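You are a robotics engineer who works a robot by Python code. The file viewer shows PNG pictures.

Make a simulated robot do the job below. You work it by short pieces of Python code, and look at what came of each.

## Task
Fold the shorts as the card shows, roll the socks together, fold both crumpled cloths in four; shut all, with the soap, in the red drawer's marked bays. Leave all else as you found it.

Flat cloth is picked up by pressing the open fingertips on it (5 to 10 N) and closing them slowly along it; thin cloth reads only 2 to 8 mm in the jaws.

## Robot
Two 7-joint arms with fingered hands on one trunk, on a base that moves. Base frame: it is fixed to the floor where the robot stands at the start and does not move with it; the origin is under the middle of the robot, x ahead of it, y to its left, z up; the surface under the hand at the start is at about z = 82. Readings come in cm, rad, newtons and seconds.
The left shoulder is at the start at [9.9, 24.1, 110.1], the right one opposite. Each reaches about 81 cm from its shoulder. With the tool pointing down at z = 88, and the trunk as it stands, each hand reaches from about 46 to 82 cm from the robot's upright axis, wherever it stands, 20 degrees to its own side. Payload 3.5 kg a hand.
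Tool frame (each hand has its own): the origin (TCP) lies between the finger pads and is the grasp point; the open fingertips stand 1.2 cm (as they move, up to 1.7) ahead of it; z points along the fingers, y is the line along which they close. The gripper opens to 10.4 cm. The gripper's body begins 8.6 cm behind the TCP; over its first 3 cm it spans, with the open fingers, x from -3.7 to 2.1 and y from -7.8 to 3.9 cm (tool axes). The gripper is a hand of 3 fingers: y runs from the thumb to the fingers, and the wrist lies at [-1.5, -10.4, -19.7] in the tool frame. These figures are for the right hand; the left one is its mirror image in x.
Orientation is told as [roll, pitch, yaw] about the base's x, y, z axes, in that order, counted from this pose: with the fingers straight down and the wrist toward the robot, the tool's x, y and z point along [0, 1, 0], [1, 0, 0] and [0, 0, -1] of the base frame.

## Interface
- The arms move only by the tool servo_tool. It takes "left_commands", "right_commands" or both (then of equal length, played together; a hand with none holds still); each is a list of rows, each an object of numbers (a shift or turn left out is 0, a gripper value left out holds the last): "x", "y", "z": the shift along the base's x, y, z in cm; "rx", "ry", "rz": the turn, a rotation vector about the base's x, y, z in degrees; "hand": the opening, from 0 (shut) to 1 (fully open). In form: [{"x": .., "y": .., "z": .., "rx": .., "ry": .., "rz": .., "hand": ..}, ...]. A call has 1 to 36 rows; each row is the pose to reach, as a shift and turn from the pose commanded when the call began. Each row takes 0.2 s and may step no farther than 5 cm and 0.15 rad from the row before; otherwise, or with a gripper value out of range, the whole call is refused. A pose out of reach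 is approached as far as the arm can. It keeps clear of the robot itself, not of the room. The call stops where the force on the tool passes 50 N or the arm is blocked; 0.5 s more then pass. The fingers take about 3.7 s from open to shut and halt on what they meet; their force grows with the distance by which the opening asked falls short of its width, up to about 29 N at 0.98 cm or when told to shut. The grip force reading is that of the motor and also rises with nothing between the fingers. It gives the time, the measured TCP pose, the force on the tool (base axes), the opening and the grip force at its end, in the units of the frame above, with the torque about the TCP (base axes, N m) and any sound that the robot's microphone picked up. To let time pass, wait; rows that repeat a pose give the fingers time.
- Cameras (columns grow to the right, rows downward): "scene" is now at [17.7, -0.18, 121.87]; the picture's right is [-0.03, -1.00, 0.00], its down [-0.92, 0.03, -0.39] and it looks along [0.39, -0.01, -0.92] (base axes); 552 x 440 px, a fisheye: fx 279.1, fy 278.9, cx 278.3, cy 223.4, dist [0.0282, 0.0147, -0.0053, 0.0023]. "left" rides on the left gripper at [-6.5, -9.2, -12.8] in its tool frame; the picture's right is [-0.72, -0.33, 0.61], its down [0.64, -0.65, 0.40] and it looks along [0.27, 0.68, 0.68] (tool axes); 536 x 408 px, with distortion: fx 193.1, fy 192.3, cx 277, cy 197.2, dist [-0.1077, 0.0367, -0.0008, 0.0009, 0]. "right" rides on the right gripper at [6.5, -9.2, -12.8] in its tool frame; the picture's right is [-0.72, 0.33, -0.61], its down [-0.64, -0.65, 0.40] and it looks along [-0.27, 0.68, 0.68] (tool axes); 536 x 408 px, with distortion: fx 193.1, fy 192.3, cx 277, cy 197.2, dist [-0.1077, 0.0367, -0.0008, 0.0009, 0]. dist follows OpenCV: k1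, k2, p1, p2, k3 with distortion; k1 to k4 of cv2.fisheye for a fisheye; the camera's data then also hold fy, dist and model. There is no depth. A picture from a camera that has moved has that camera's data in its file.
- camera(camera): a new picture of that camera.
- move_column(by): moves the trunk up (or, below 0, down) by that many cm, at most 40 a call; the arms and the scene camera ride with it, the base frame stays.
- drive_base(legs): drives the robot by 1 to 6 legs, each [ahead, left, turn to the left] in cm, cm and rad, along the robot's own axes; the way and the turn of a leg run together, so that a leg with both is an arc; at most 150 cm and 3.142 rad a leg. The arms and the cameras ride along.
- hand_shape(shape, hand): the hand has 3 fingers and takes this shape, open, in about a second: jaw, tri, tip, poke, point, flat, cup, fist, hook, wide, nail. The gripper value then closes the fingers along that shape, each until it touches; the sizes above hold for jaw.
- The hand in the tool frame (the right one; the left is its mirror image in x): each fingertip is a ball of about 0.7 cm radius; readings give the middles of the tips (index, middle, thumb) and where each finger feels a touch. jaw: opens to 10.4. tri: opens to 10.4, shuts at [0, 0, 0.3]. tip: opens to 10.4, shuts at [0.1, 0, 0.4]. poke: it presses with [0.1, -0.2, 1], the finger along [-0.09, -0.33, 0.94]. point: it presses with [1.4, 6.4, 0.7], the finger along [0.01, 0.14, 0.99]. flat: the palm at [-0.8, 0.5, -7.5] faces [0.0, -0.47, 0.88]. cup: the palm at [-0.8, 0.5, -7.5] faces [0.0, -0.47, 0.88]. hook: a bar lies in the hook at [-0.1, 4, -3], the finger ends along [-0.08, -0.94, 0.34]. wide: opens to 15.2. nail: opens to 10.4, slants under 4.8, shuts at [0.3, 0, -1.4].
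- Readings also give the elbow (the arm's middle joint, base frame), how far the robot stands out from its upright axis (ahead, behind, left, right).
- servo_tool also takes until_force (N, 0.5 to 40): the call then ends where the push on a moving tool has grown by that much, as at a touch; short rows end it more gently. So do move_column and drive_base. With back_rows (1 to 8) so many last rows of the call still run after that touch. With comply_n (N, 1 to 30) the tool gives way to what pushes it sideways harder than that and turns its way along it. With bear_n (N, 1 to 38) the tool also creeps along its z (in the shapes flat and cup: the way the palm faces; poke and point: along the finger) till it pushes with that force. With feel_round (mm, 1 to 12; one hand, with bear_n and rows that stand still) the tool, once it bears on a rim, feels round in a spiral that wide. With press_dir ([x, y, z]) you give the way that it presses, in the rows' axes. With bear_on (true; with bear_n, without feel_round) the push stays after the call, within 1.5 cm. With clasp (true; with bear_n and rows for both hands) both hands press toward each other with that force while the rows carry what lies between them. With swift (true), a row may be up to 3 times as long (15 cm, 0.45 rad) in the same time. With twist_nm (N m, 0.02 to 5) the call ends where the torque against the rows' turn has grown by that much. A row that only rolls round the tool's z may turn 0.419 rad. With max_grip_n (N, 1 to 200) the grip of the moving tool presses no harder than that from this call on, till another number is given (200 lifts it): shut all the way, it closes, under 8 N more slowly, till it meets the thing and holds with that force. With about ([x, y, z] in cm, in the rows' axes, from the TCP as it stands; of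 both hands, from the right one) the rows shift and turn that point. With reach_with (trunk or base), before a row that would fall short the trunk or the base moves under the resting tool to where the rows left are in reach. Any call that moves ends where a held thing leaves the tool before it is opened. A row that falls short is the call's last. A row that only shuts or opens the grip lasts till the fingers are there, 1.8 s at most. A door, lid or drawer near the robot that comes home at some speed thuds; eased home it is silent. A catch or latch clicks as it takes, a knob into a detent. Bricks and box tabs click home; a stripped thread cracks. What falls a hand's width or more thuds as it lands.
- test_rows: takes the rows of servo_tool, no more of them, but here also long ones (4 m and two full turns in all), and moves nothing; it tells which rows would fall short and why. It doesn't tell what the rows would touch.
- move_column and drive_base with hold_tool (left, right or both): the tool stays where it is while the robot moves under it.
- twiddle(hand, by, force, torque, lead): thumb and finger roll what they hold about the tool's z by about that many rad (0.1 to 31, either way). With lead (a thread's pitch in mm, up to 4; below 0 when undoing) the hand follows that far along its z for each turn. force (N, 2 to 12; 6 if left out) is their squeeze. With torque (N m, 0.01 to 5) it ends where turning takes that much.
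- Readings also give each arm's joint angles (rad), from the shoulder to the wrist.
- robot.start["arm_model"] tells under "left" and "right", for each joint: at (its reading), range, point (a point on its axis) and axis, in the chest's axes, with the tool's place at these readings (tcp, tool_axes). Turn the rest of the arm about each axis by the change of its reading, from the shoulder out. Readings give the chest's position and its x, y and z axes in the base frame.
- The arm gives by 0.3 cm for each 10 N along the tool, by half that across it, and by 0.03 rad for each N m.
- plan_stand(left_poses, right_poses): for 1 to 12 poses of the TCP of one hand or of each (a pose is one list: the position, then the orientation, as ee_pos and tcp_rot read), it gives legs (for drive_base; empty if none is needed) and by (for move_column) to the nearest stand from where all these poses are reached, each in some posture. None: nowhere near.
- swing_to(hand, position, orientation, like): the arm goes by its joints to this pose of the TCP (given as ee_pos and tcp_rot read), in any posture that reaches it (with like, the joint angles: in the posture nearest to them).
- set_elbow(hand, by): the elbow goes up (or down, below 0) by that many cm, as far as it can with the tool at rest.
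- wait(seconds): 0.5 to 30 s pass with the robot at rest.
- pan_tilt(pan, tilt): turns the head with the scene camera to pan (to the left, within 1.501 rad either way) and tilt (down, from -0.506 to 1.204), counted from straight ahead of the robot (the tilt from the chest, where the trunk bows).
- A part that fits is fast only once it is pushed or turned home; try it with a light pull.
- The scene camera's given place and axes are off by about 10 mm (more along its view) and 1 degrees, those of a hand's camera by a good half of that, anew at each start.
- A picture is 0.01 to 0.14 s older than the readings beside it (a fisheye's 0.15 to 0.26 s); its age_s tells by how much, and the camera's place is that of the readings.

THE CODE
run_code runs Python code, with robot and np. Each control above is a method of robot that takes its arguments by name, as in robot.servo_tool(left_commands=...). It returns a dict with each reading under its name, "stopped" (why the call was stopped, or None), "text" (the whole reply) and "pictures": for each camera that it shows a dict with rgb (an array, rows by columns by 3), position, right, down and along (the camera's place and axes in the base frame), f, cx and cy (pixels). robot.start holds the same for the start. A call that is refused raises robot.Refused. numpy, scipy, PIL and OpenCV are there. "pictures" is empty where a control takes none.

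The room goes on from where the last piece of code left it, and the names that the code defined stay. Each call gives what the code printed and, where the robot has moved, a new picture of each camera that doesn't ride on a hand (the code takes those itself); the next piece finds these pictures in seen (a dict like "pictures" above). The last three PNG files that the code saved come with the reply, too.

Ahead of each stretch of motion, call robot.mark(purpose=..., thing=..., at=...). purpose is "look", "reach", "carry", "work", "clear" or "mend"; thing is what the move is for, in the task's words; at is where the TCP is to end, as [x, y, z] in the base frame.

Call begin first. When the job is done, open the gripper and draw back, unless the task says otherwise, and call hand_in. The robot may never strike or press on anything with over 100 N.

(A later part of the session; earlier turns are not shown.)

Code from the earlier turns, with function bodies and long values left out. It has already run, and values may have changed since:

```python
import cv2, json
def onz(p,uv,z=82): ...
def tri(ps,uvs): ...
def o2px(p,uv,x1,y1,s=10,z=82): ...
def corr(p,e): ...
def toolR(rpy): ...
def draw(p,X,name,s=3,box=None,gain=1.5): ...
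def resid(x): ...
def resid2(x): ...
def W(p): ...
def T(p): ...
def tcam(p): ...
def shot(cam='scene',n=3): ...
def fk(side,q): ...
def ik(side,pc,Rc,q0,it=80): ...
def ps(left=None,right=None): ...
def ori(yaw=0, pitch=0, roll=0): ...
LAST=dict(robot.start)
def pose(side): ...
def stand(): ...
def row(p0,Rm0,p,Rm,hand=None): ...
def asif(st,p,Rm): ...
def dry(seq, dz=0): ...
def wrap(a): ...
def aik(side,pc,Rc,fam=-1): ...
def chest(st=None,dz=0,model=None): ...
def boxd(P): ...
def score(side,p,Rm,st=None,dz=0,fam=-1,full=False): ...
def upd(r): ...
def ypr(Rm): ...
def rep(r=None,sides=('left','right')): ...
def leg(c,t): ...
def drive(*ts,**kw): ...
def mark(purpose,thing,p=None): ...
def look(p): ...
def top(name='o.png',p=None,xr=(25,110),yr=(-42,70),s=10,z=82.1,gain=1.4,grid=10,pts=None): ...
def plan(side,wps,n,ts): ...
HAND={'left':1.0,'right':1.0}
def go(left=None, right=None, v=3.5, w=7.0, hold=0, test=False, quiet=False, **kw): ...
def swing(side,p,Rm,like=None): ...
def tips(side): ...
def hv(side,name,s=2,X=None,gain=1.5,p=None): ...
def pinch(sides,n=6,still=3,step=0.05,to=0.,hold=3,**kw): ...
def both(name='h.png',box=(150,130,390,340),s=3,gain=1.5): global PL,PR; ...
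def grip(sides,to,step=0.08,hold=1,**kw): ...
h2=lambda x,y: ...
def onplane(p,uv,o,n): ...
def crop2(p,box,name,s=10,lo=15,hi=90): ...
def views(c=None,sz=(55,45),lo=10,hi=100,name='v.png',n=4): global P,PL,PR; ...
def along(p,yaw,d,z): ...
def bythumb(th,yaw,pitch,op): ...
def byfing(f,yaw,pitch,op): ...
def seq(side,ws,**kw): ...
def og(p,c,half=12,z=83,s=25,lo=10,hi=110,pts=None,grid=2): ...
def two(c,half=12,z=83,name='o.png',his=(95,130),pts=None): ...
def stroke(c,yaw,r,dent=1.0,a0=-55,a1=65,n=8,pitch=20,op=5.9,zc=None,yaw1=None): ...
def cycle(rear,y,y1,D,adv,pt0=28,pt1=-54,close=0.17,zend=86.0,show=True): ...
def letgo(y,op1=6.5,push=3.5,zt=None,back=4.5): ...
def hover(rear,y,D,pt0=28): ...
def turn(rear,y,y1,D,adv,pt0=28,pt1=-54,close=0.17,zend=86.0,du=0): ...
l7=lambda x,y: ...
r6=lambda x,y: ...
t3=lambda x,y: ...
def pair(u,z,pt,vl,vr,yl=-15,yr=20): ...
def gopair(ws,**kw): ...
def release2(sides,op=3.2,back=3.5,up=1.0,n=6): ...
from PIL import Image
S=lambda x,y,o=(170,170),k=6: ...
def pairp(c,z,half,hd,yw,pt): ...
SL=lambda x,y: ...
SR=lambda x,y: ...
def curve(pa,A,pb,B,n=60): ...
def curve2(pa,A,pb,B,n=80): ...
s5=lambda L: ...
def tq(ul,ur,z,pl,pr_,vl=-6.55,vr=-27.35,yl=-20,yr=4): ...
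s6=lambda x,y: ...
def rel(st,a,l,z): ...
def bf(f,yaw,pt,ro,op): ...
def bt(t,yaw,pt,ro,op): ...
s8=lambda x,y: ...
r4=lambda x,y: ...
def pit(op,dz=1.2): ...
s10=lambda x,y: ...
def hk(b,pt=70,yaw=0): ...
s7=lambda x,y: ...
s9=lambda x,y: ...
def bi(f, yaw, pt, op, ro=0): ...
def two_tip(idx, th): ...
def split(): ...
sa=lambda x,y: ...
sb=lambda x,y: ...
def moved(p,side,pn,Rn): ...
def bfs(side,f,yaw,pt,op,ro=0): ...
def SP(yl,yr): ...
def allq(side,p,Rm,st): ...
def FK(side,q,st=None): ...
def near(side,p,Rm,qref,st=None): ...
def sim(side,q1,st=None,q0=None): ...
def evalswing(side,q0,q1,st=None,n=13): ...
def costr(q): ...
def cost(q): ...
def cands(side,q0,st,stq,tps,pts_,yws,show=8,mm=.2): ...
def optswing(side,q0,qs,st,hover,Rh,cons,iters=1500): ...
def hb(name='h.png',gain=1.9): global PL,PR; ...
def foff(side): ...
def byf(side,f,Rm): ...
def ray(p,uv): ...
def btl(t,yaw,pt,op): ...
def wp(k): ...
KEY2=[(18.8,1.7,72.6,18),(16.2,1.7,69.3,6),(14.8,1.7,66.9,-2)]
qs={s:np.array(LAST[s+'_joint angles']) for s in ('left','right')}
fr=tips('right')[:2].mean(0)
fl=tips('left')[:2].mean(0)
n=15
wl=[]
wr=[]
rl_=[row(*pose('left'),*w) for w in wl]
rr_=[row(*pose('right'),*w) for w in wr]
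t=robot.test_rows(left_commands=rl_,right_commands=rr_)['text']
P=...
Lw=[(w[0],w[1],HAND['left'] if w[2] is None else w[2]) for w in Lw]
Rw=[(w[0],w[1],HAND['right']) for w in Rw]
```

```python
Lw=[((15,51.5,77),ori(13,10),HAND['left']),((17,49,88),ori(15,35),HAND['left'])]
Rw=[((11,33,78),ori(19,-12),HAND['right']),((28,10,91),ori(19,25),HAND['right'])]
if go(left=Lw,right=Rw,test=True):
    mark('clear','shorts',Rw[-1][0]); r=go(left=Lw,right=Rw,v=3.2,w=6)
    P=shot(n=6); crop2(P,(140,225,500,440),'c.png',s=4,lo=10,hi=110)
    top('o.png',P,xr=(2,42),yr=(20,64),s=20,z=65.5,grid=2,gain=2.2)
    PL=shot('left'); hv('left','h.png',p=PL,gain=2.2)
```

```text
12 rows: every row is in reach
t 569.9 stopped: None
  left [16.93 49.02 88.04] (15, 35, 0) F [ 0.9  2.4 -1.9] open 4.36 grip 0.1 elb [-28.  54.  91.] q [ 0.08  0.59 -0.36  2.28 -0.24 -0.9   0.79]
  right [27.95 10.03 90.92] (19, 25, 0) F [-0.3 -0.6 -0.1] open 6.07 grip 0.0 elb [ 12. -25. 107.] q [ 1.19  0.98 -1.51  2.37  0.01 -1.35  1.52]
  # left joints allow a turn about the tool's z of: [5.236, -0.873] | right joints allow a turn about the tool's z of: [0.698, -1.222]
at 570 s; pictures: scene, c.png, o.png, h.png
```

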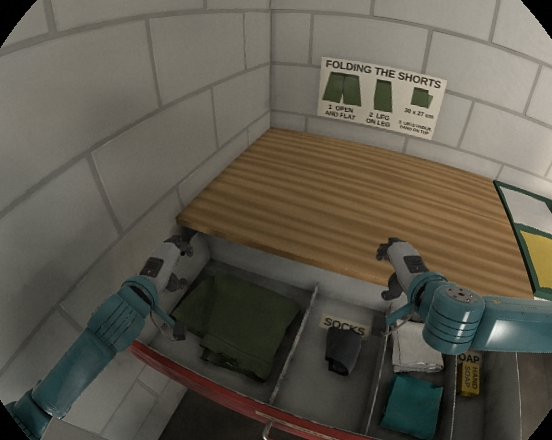

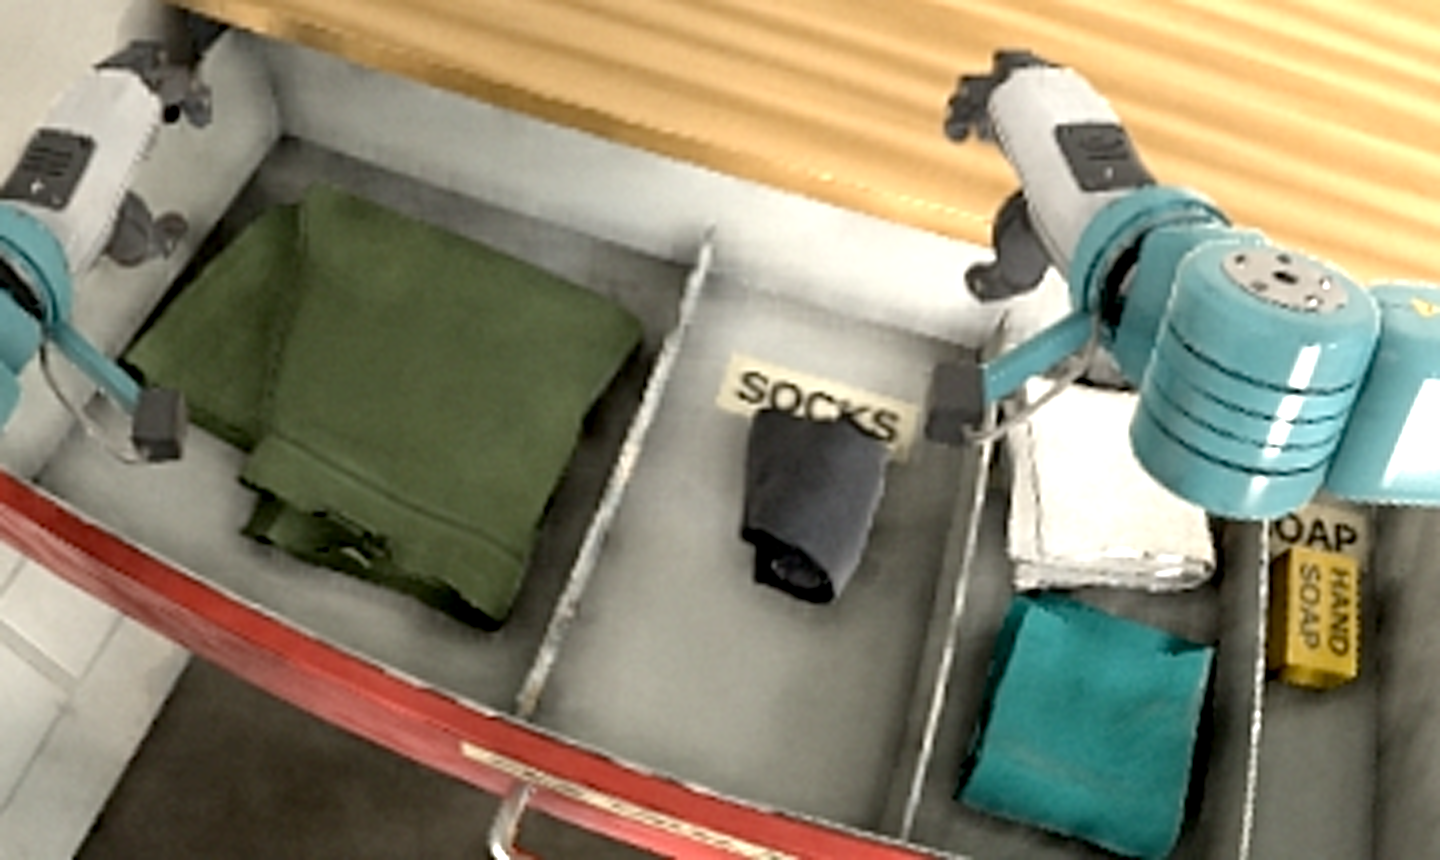

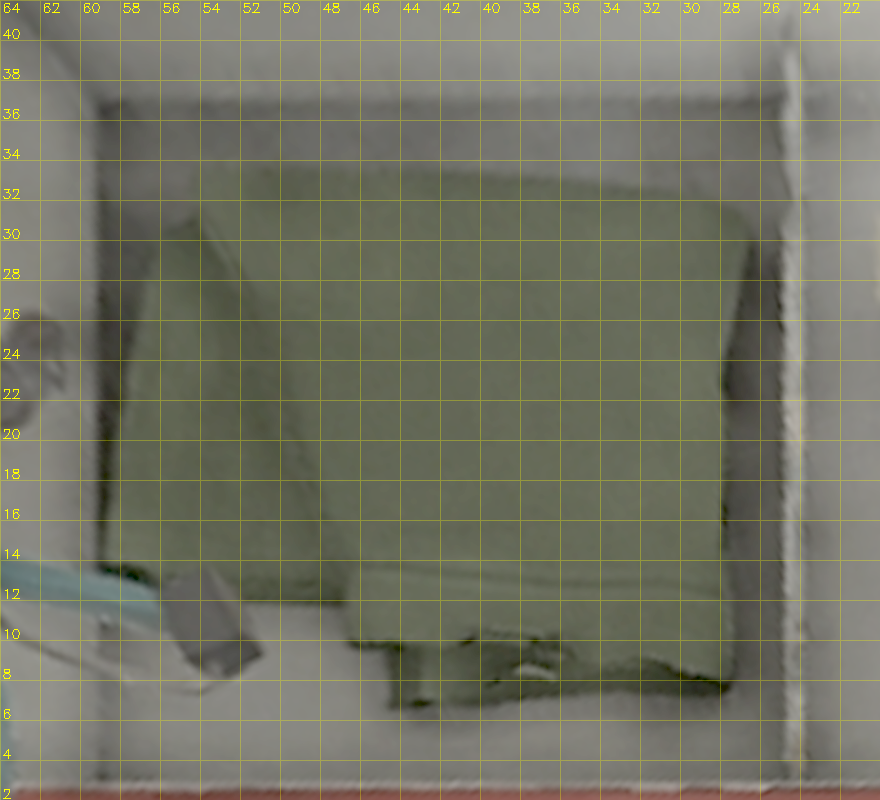

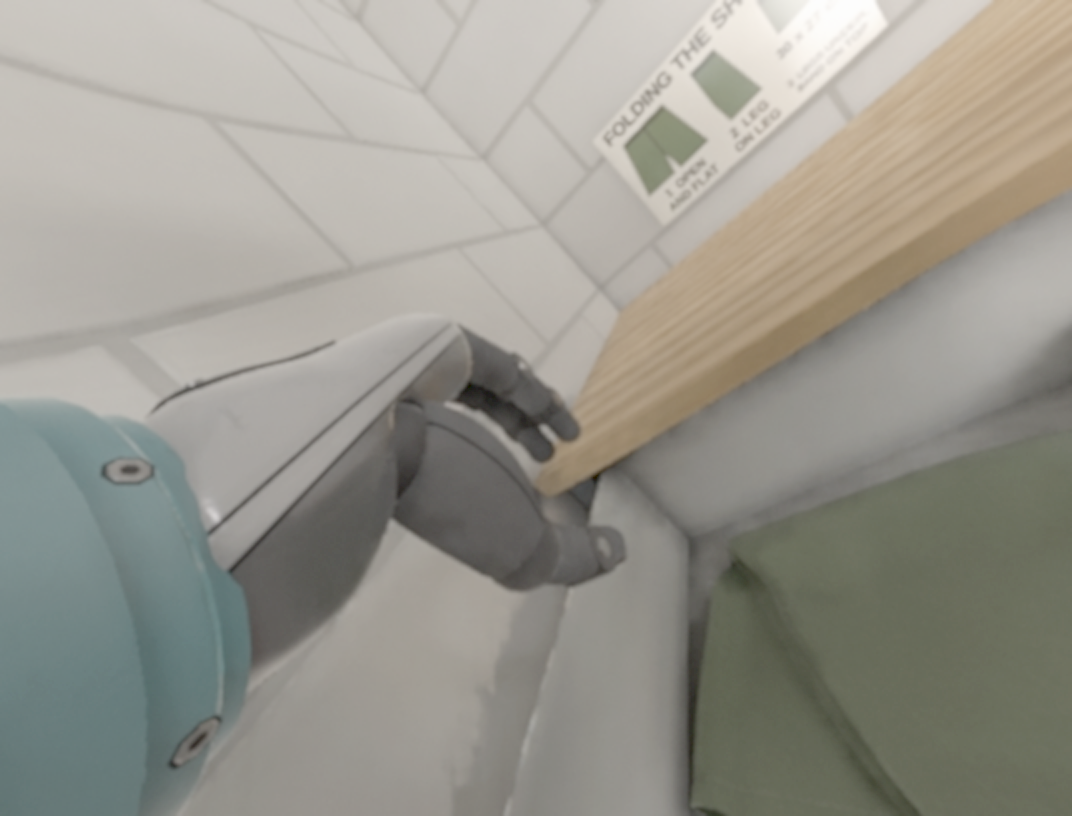

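```python
SD=(-36,-11.5,0)
for u,z,pt in [(-8,86,45),(-6,76.3,52),(10,76.3,52),(33.5,76.3,52)]:
    sc,q,el=score('left',(u,15.2,z),ori(0,pt),SD,full=True); print(u,round(sc,2),None if q is None else q.round(2),None if el is None else el.round(0))
if min(score('left',(u,15.2,76.3),ori(0,52),SD) for u in (-6,33.5))>0.15:
    mark('reach','red drawer',(14,11,88)); r=drive(SD); rep(r); look((15,12,72))
    P=shot(); Image.fromarray(cv2.resize(P['rgb'],None,fx=2,fy=2,interpolation=cv2.INTER_CUBIC)).save('s.png')
```

```text
-8 0.05 [-0.96 -0.19  0.28  2.46  1.96 -0.33 -1.85] [-54.   8. 101.]
-6 0.41 [-0.57  0.78 -0.57  1.97 -1.91 -1.    2.31] [-42.  33.  99.]
10 0.6 [-0.25  0.41 -0.23  1.8  -1.94 -0.39  2.27] [-37.  24.  90.]
33.5 0.28 [ 0.77  0.45 -1.03  0.9  -1.54 -0.59  2.51] [-11.  24.  95.]
stand [-32.5  -6.    4.7]
t 576.1 stopped: stopped in leg 1: the robot was blocked (the scanner: something stands in the base's way); the commanded pose is now the measured one
  left [15.51 20.2  88.03] (3, 35, 0) F [ 1.2  1.3 -2.1] open 4.36 grip 0.1 elb [-28.  35.  91.] q [ 0.08  0.6  -0.37  2.28 -0.26 -0.9   0.8 ]
  right [ 17.99 -20.24  90.9 ] (7, 25, 0) F [-0.2 -0.4  0.9] open 6.07 grip 0.1 elb [ -5. -51. 107.] q [ 1.19  0.98 -1.51  2.36  0.01 -1.35  1.52]
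  # stops so far: 1 | stopped in leg 1: the robot was blocked (the scanner: something stands in the base's way); the commanded pose is now the measured one
at 577 s; pictures: scene, s.png
```

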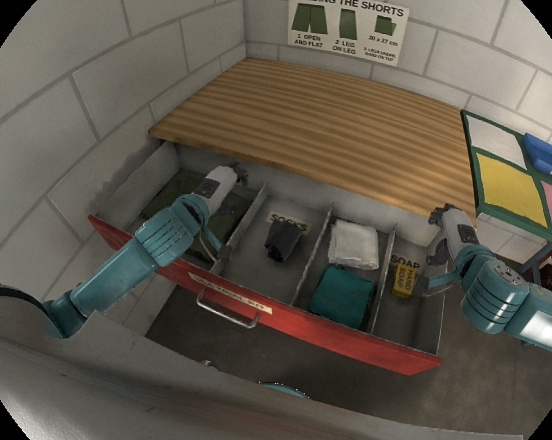

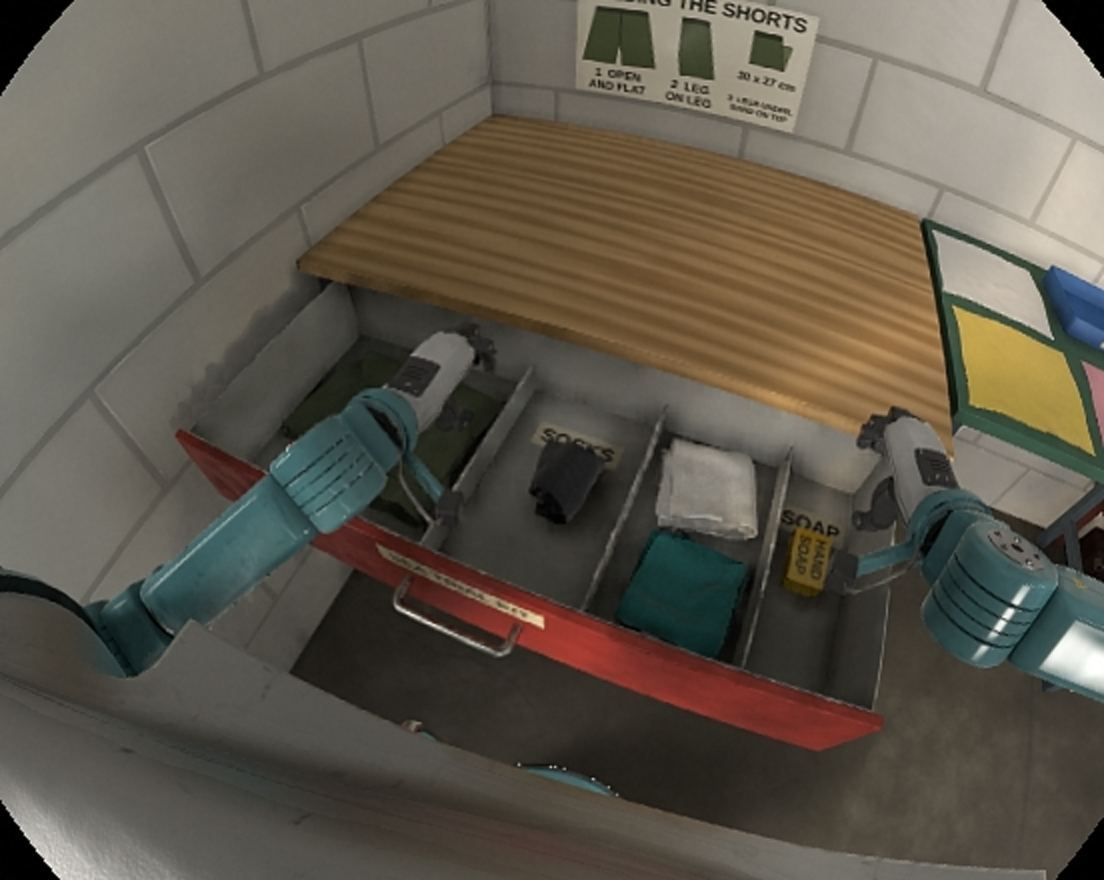

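```python
print(r['text'])
mark('look','red drawer')
r=upd(robot.pan_tilt(pan=-1.5,tilt=1.0)); P2=shot(); Image.fromarray(cv2.resize(np.clip(P2['rgb']*1.5,0,255).astype(np.uint8),None,fx=2,fy=2,interpolation=cv2.INTER_CUBIC)).save('s.png')
print(r['text'])
```

```text
time_s: 576.1
left_ee_pos: [19.31, 16.6, 88.03]
left_tcp_rot: [-0.002, -0.611, -0.162]
left_contact_force: [1.4, 1.0, -2.1]
left_torque: [-0.15, -0.18, -0.19]
left_opening: 4.36
left_finger_force: 0.1
left_shape: jaw
left_fingertips: [[-0.6, 3.0, 0.39], [1.15, 3.0, 0.34], [-0.05, -3.09, 0.33]]
left_joint angles: [0.079, 0.597, -0.368, 2.278, -0.255, -0.901, 0.801]
left_elbow: [-20.0, 39.7, 91.4]
right_ee_pos: [13.47, -23.49, 90.9]
right_tcp_rot: [0.0, -0.431, -0.082]
right_contact_force: [-0.3, -0.3, 0.9]
right_torque: [0.07, 0.11, 0.06]
right_opening: 6.07
right_finger_force: 0.1
right_shape: jaw
right_fingertips: [[0.58, 3.75, 0.34], [-1.08, 3.67, 0.36], [-0.01, -3.81, 0.3]]
right_joint angles: [1.194, 0.979, -1.511, 2.363, 0.01, -1.346, 1.515]
right_elbow: [-15.1, -49.2, 107.4]
trunk travel left (down, up): [-26.7, 48.7]
robot x, y, heading: [-33.01, 0.79, -0.124]
stands out: [54.0, 24.0, 47.0, 54.0]
chest position: [-27.68, 0.23, 117.34]
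chest axes: [[0.9803, -0.1228, -0.155], [0.1243, 0.9922, 0.0], [0.1538, -0.0193, 0.9879]]
head pan, tilt: [0.072, 0.733]
stops so far: 1
stopped in leg 1: the robot was blocked (the scanner: something stands in the base's way); the commanded pose is now the measured one
time_s: 579.5
left_ee_pos: [19.31, 16.6, 88.04]
left_tcp_rot: [-0.002, -0.611, -0.162]
left_contact_force: [1.7, 0.9, -1.8]
left_torque: [-0.13, -0.12, -0.18]
left_opening: 4.36
left_finger_force: 0.1
left_shape: jaw
left_fingertips: [[-0.6, 3.0, 0.39], [1.15, 3.0, 0.34], [-0.05, -3.09, 0.33]]
left_joint angles: [0.079, 0.597, -0.368, 2.278, -0.255, -0.901, 0.801]
left_elbow: [-20.0, 39.7, 91.4]
right_ee_pos: [13.47, -23.49, 90.9]
right_tcp_rot: [0.0, -0.431, -0.082]
right_contact_force: [-0.2, -0.4, 0.9]
right_torque: [0.09, 0.12, 0.08]
right_opening: 6.07
right_finger_force: 0.0
right_shape: jaw
right_fingertips: [[0.58, 3.75, 0.34], [-1.08, 3.67, 0.36], [-0.01, -3.81, 0.3]]
right_joint angles: [1.194, 0.979, -1.511, 2.361, 0.01, -1.346, 1.515]
right_elbow: [-15.1, -49.2, 107.4]
trunk travel left (down, up): [-26.7, 48.7]
robot x, y, heading: [-33.01, 0.79, -0.124]
stands out: [54.0, 24.0, 47.0, 54.0]
chest position: [-27.68, 0.23, 117.34]
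chest axes: [[0.9803, -0.1228, -0.155], [0.1243, 0.9922, 0.0], [0.1538, -0.0193, 0.9879]]
head pan, tilt: [-1.501, 0.998]
stops so far: 1
at 580 s; pictures: scene, s.png
```

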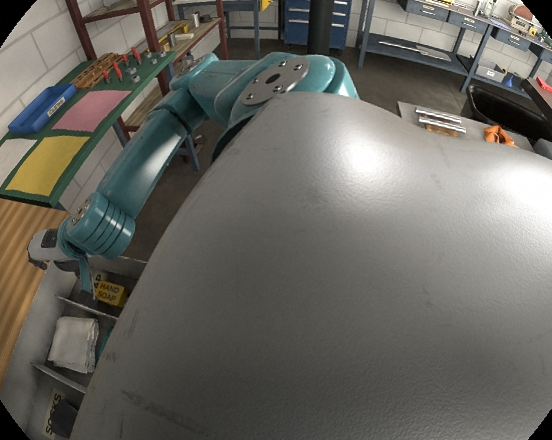

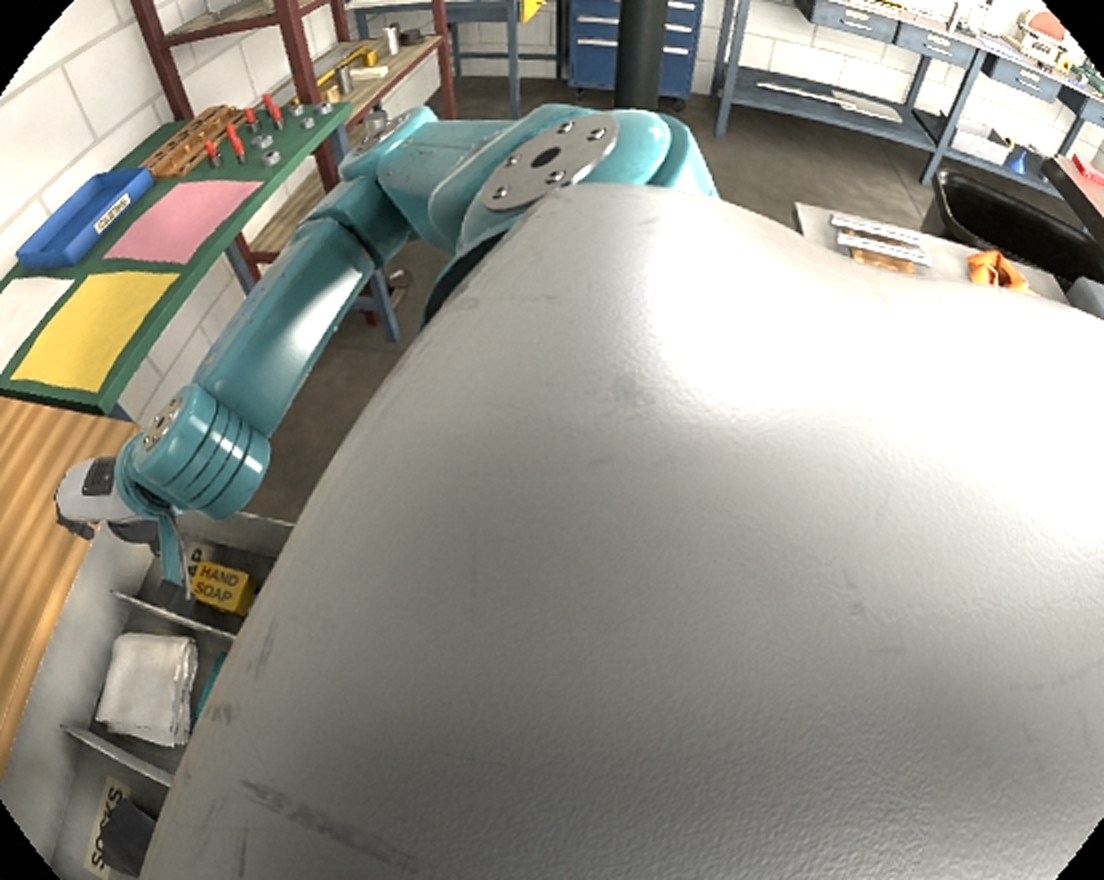

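```python
print('cart corner',onz(P2,[(397,102),(530,135)],78).round(0))
look((15,15,74))
AP=[((7,25,84.5),ori(3,33),.15),((-3,27.5,83),ori(3,30),.04),((-6,27.5,80.5),ori(2,26),.04),((-5.2,27,76.3),ori(0,24),.04)]
PU=[((15,27,76.2),ori(0,33),.04),((33.6,27,76),ori(0,45),.04)]
q=np.array(LAST['left_joint angles'])
for w in AP+PU:
    q=near('left',w[0],w[1],q); p,Rm,pts=FK('left',q); print(q.round(2),pts[3].round(0),pts[5].round(0))
go(left=AP+PU,test=True)
```

```text
cart corner [[ -54. -106.   78.]
 [-121. -110.   78.]]
[-0.39  0.6  -0.06  2.38 -0.25 -0.65  0.77] [-39.  35.  94.] [-13.  25.  95.]
[-0.87  0.54  0.19  2.47 -0.33 -0.38  0.86] [-49.  33. 101.] [-22.  28.  95.]
[-0.96  0.56  0.19  2.44 -0.42 -0.33  0.95] [-50.  33. 103.] [-24.  28.  94.]
[-0.84  0.57  0.09  2.3  -0.4  -0.3   0.89] [-48.  34. 101.] [-23.  29.  90.]
[-0.07  0.59 -0.22  1.88 -0.25 -0.38  0.81] [-31.  35.  92.] [-5. 29. 87.]
[ 0.52  0.24 -0.18  1.04 -0.46  0.07  0.74] [-14.  26.  91.] [12. 29. 83.]
21 rows: every row is in reach
at 582 s; pictures: scene
```

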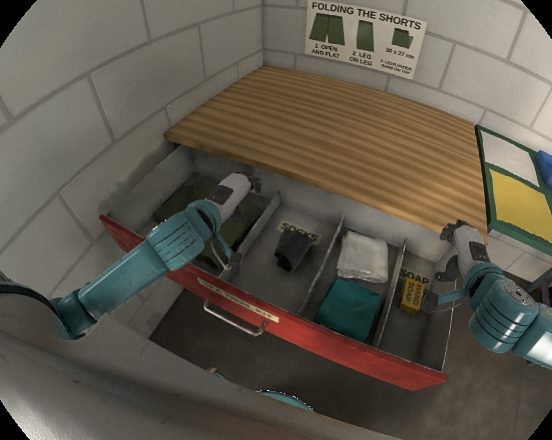

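```python
AP=[((7,25,85),ori(3,33),.15),((-3,27.5,83.2),ori(3,30),.04),((-6.2,27.8,80.5),ori(2,26),.04),((-5.0,27.8,74.8),ori(0,24),.04)]
PU=[((15,27.8,74.6),ori(0,31),.04),((31.0,27.8,74.5),ori(0,39),.04)]
if go(left=AP+PU,test=True):
    mark('reach','red drawer',AP[-1][0]); r=go(left=AP,v=2.6,w=5)
    P=shot(); crop2(P,(80,170,330,370),'c.png',s=4,lo=10,hi=130); PL=shot('left'); hv('left','h.png',p=PL,gain=1.8)
```

```text
20 rows: every row is in reach
t 584.5 stopped: None
  left [-4.99 27.82 74.74] (0, 24, 0) F [ 0.3  1.2 -1. ] open 0.37 grip 0.0 elb [-47.  34. 101.] q [-0.82  0.59  0.08  2.23 -0.48 -0.26  1.  ]
  # left joints allow a turn about the tool's z of: [4.363, -0.873] | stops so far: 1
at 585 s; pictures: scene, c.png, h.png
```

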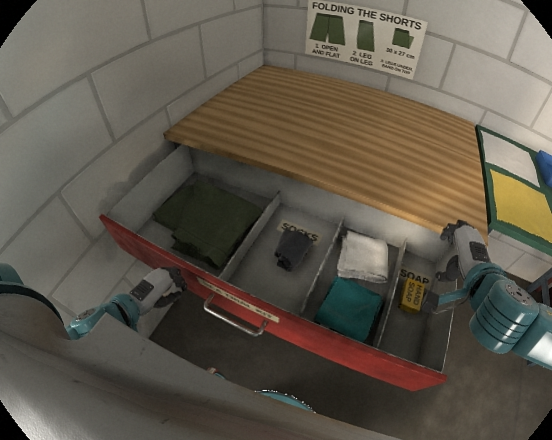

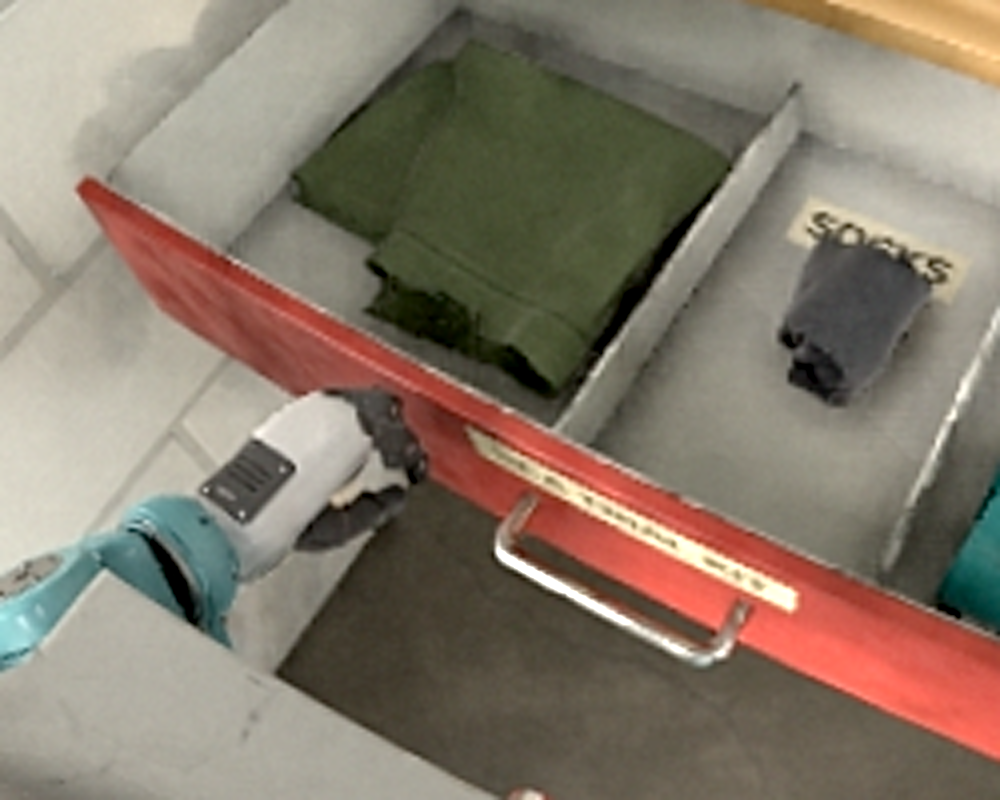

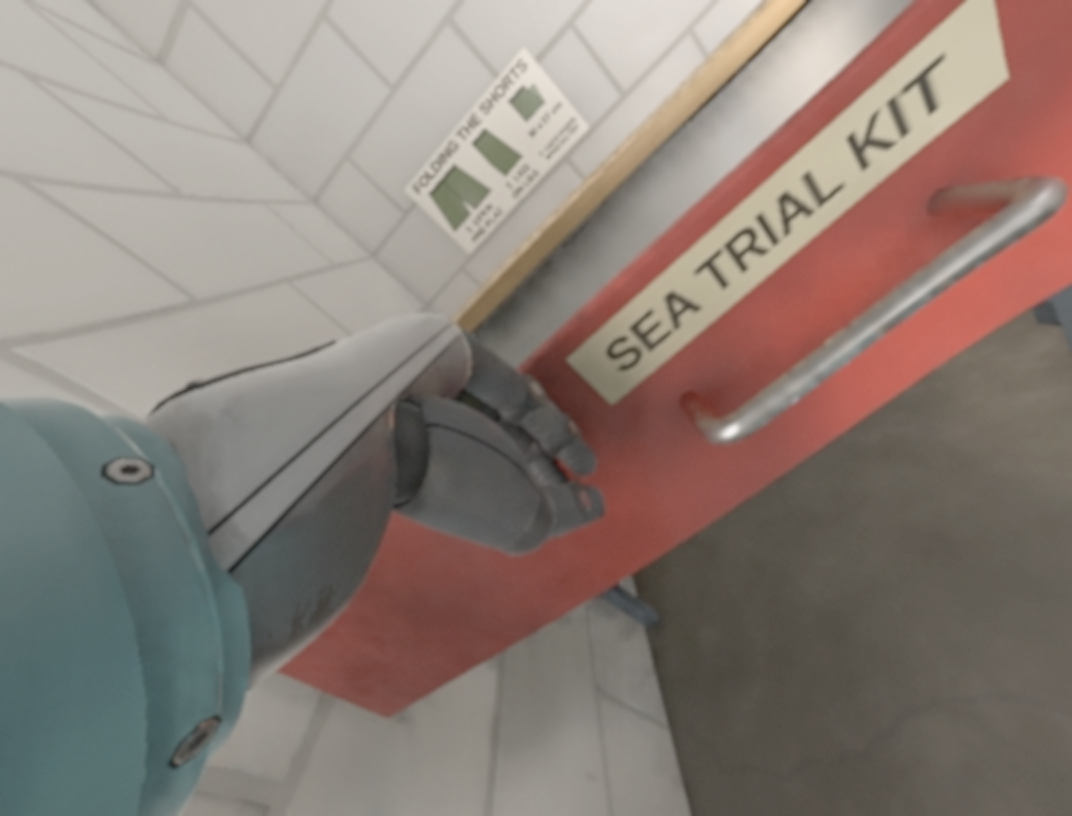

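```python
p0_,_=pose('left')
st_=np.r_[.6,.6,.6,.6,.7,.9,1.2,[1.5]*17,1.3,1.1,.8,.5]; us=p0_[0]+np.cumsum(st_); print(len(us),us[-1])
ws=[((u,27.8,74.6),ori(0,np.interp(u,[-5,30],[24,39])),.04) for u in us]
mark('work','red drawer',(33.2,27.8,74.6)); r=seq('left',ws)
PL=shot('left'); hv('left','h.png',p=PL,gain=1.8)
```

```text
28 29.406080446478768
t 590.6 stopped: None
  left [28.73 27.89 74.18] (1, 38, 0) F [-14.6   2.2  -6.7] open 0.31 grip 0.0 elb [-19.  30.  90.] q [ 0.4   0.4  -0.33  1.26 -0.39 -0.13  0.87]
  # left_touch: [-, [1.12, 2.87, -0.1], -] | left joints allow a turn about the tool's z of: [5.236, -0.698] | stops so far: 1
at 591 s; pictures: scene, h.png
```

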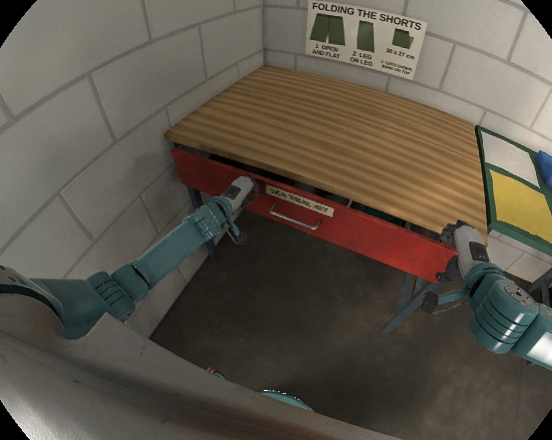

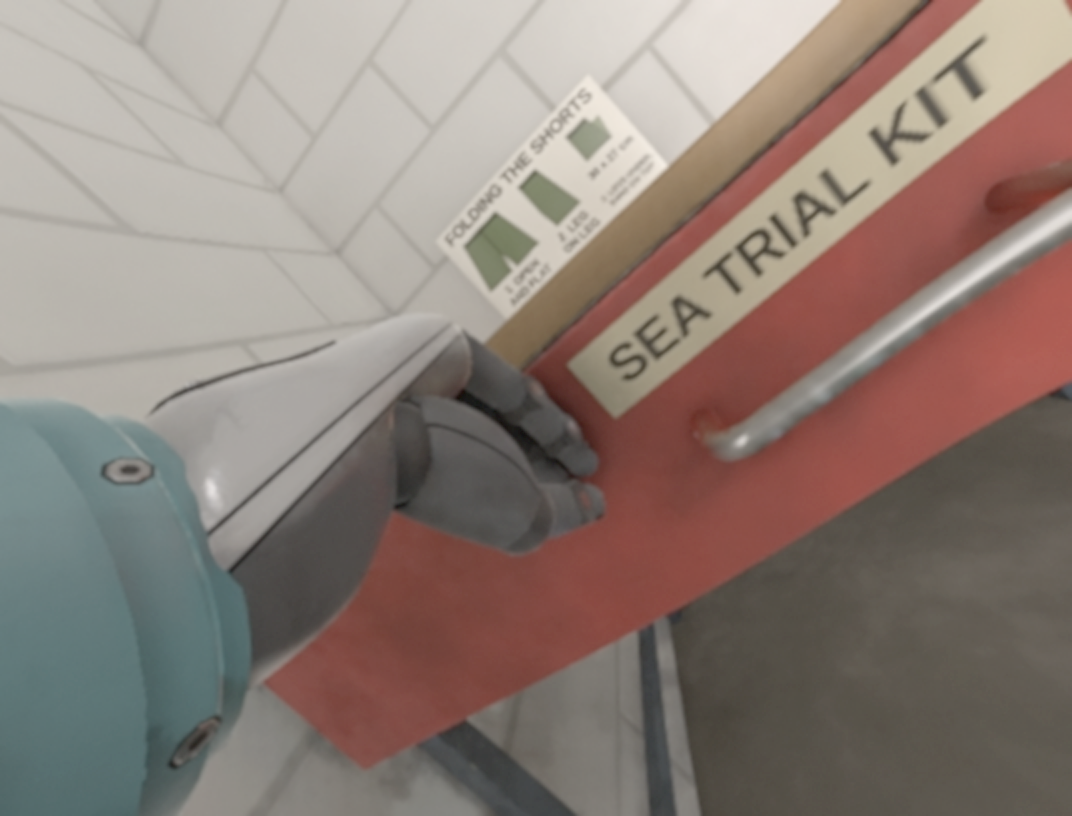

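```python
p0_,R0_=pose('left')
us=np.cumsum(np.r_[[.45]*6,[.22]*11])
mark('work','red drawer',p0_+[3.8,0,0])
r=seq('left',[(p0_+[u,0,0],R0_,.04) for u in us],until_force=11)
print(r['text'].split('\n')[-3:])
P=shot(n=4); top('o.png',P,xr=(20,50),yr=(-40,68),s=12,z=79.1,grid=5,gain=1.5)
```

```text
t 594.6 stopped: stopped in row 15 (left hand): the force on the tool changed by as much as was asked; the commanded pose now lies on the row's line, as far along as the tool got
  left [32.38 27.92 74.07] (1, 39, 0) F [-16.   -0.4  -2.9] open 0.35 grip 0.2 elb [-15.  28.  91.] q [ 0.53  0.32 -0.31  1.06 -0.41 -0.05  0.83]
  # left_touch: [-, [1.1, 3.14, -0.13], -] | left joints allow a turn about the tool's z of: [1.396, -0.698] | heard: thud | stops so far: 1 | stopped in row 15 (left hand): the force on the tool changed by as much as was asked; the commanded pose now lies on the row's line, as far along as the tool got
['heard: thud', 'stops so far: 1', "stopped in row 15 (left hand): the force on the tool changed by as much as was asked; the commanded pose now lies on the row's line, as far along as the tool got"]
at 595 s; pictures: scene, o.png
```

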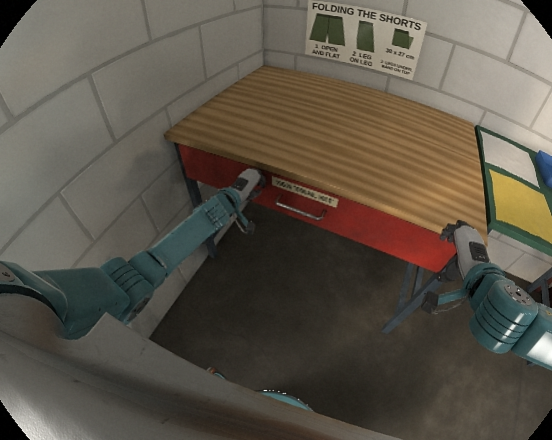

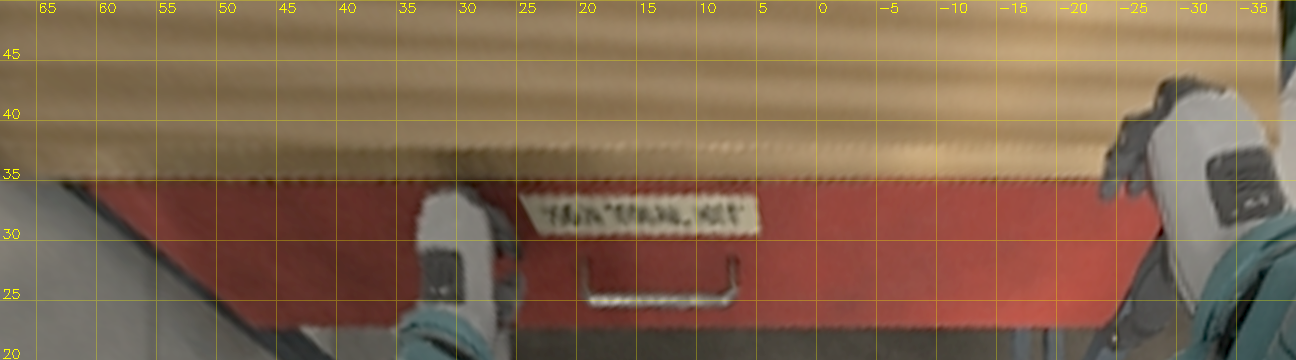

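```python
Lw=[((27,28,75),ori(1,36),.1),((12,27,84),ori(3,30),.7)]
if go(left=Lw,test=True):
    mark('clear','red drawer',Lw[-1][0]); r=go(left=Lw,v=1.8,w=5,hold=1)
    P=shot(n=5); PL=shot('left'); PR=shot('right')
    Image.fromarray(cv2.resize(np.clip(P['rgb']*1.3,0,255).astype(np.uint8),None,fx=2,fy=2,interpolation=cv2.INTER_CUBIC)).save('s.png')
    bar=np.array([[30.9,8.3,72],[30.9,15.2,72],[30.9,22,72],[34.65,0,79],[34.65,15,79],[34.65,30,79]])
    draw(PL,bar,'h.png',s=2,gain=1.8)
```

```text
7 rows: every row is in reach
t 597.9 stopped: None
  left [12.6  26.96 84.2 ] (3, 30, 0) F [ 1.4  1.6 -2. ] open 7.35 grip 0.1 elb [-31.  40.  96.] q [-0.09  0.83 -0.24  2.22 -0.15 -0.74  0.95]
  # left joints allow a turn about the tool's z of: [0.873, -1.396] | stops so far: 1
at 598 s; pictures: scene, s.png, h.png
```

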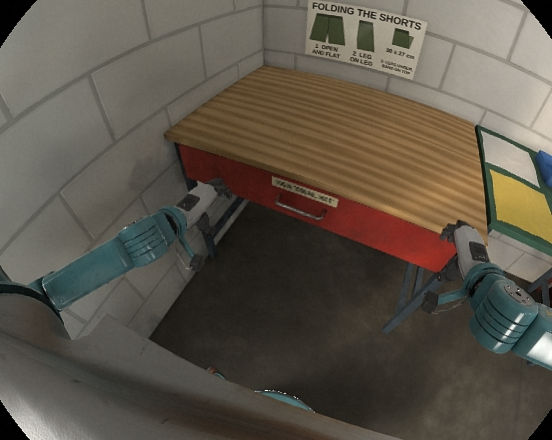

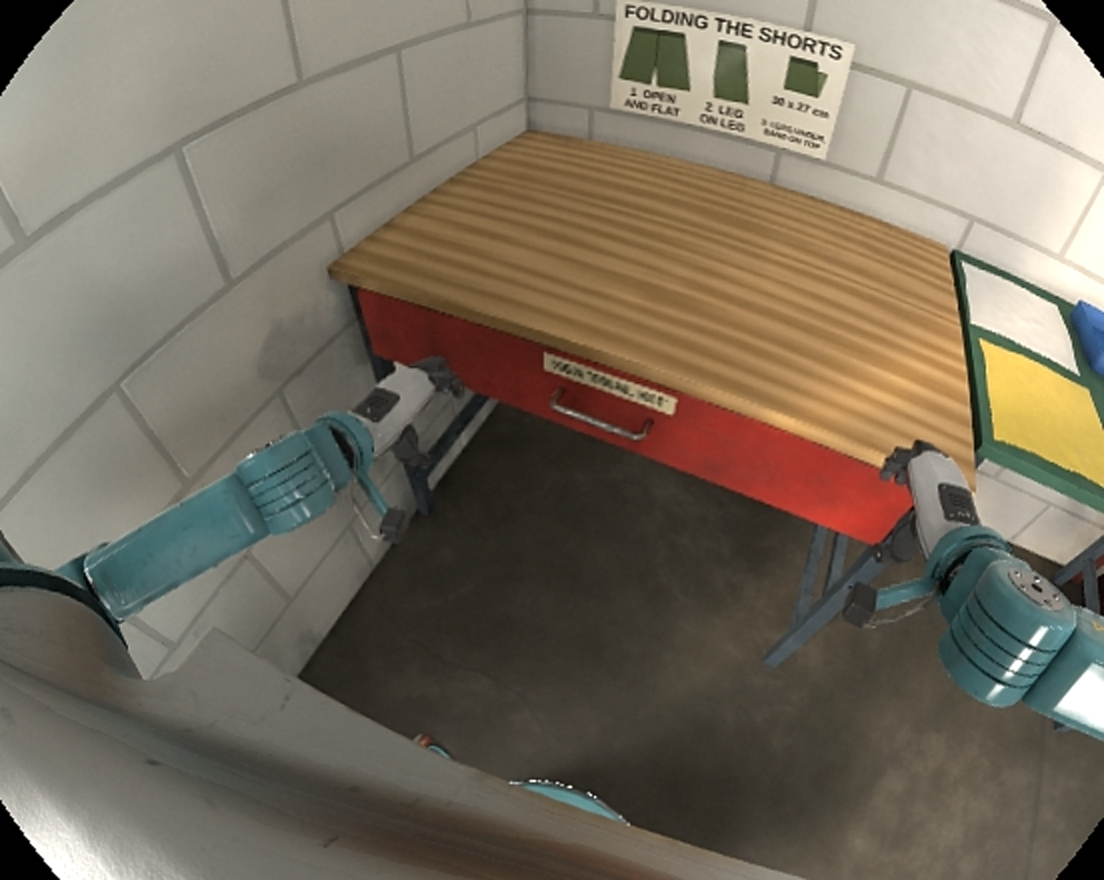

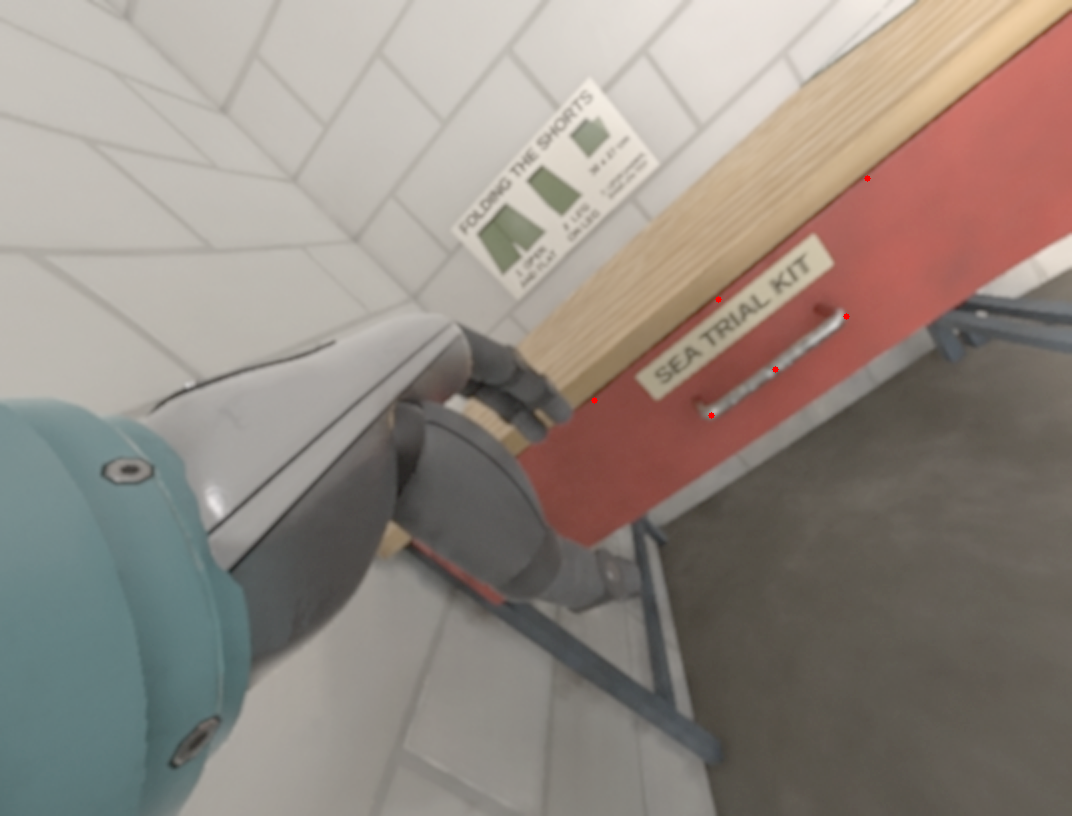

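Request:
hand_in()

```text
Handed in.
```

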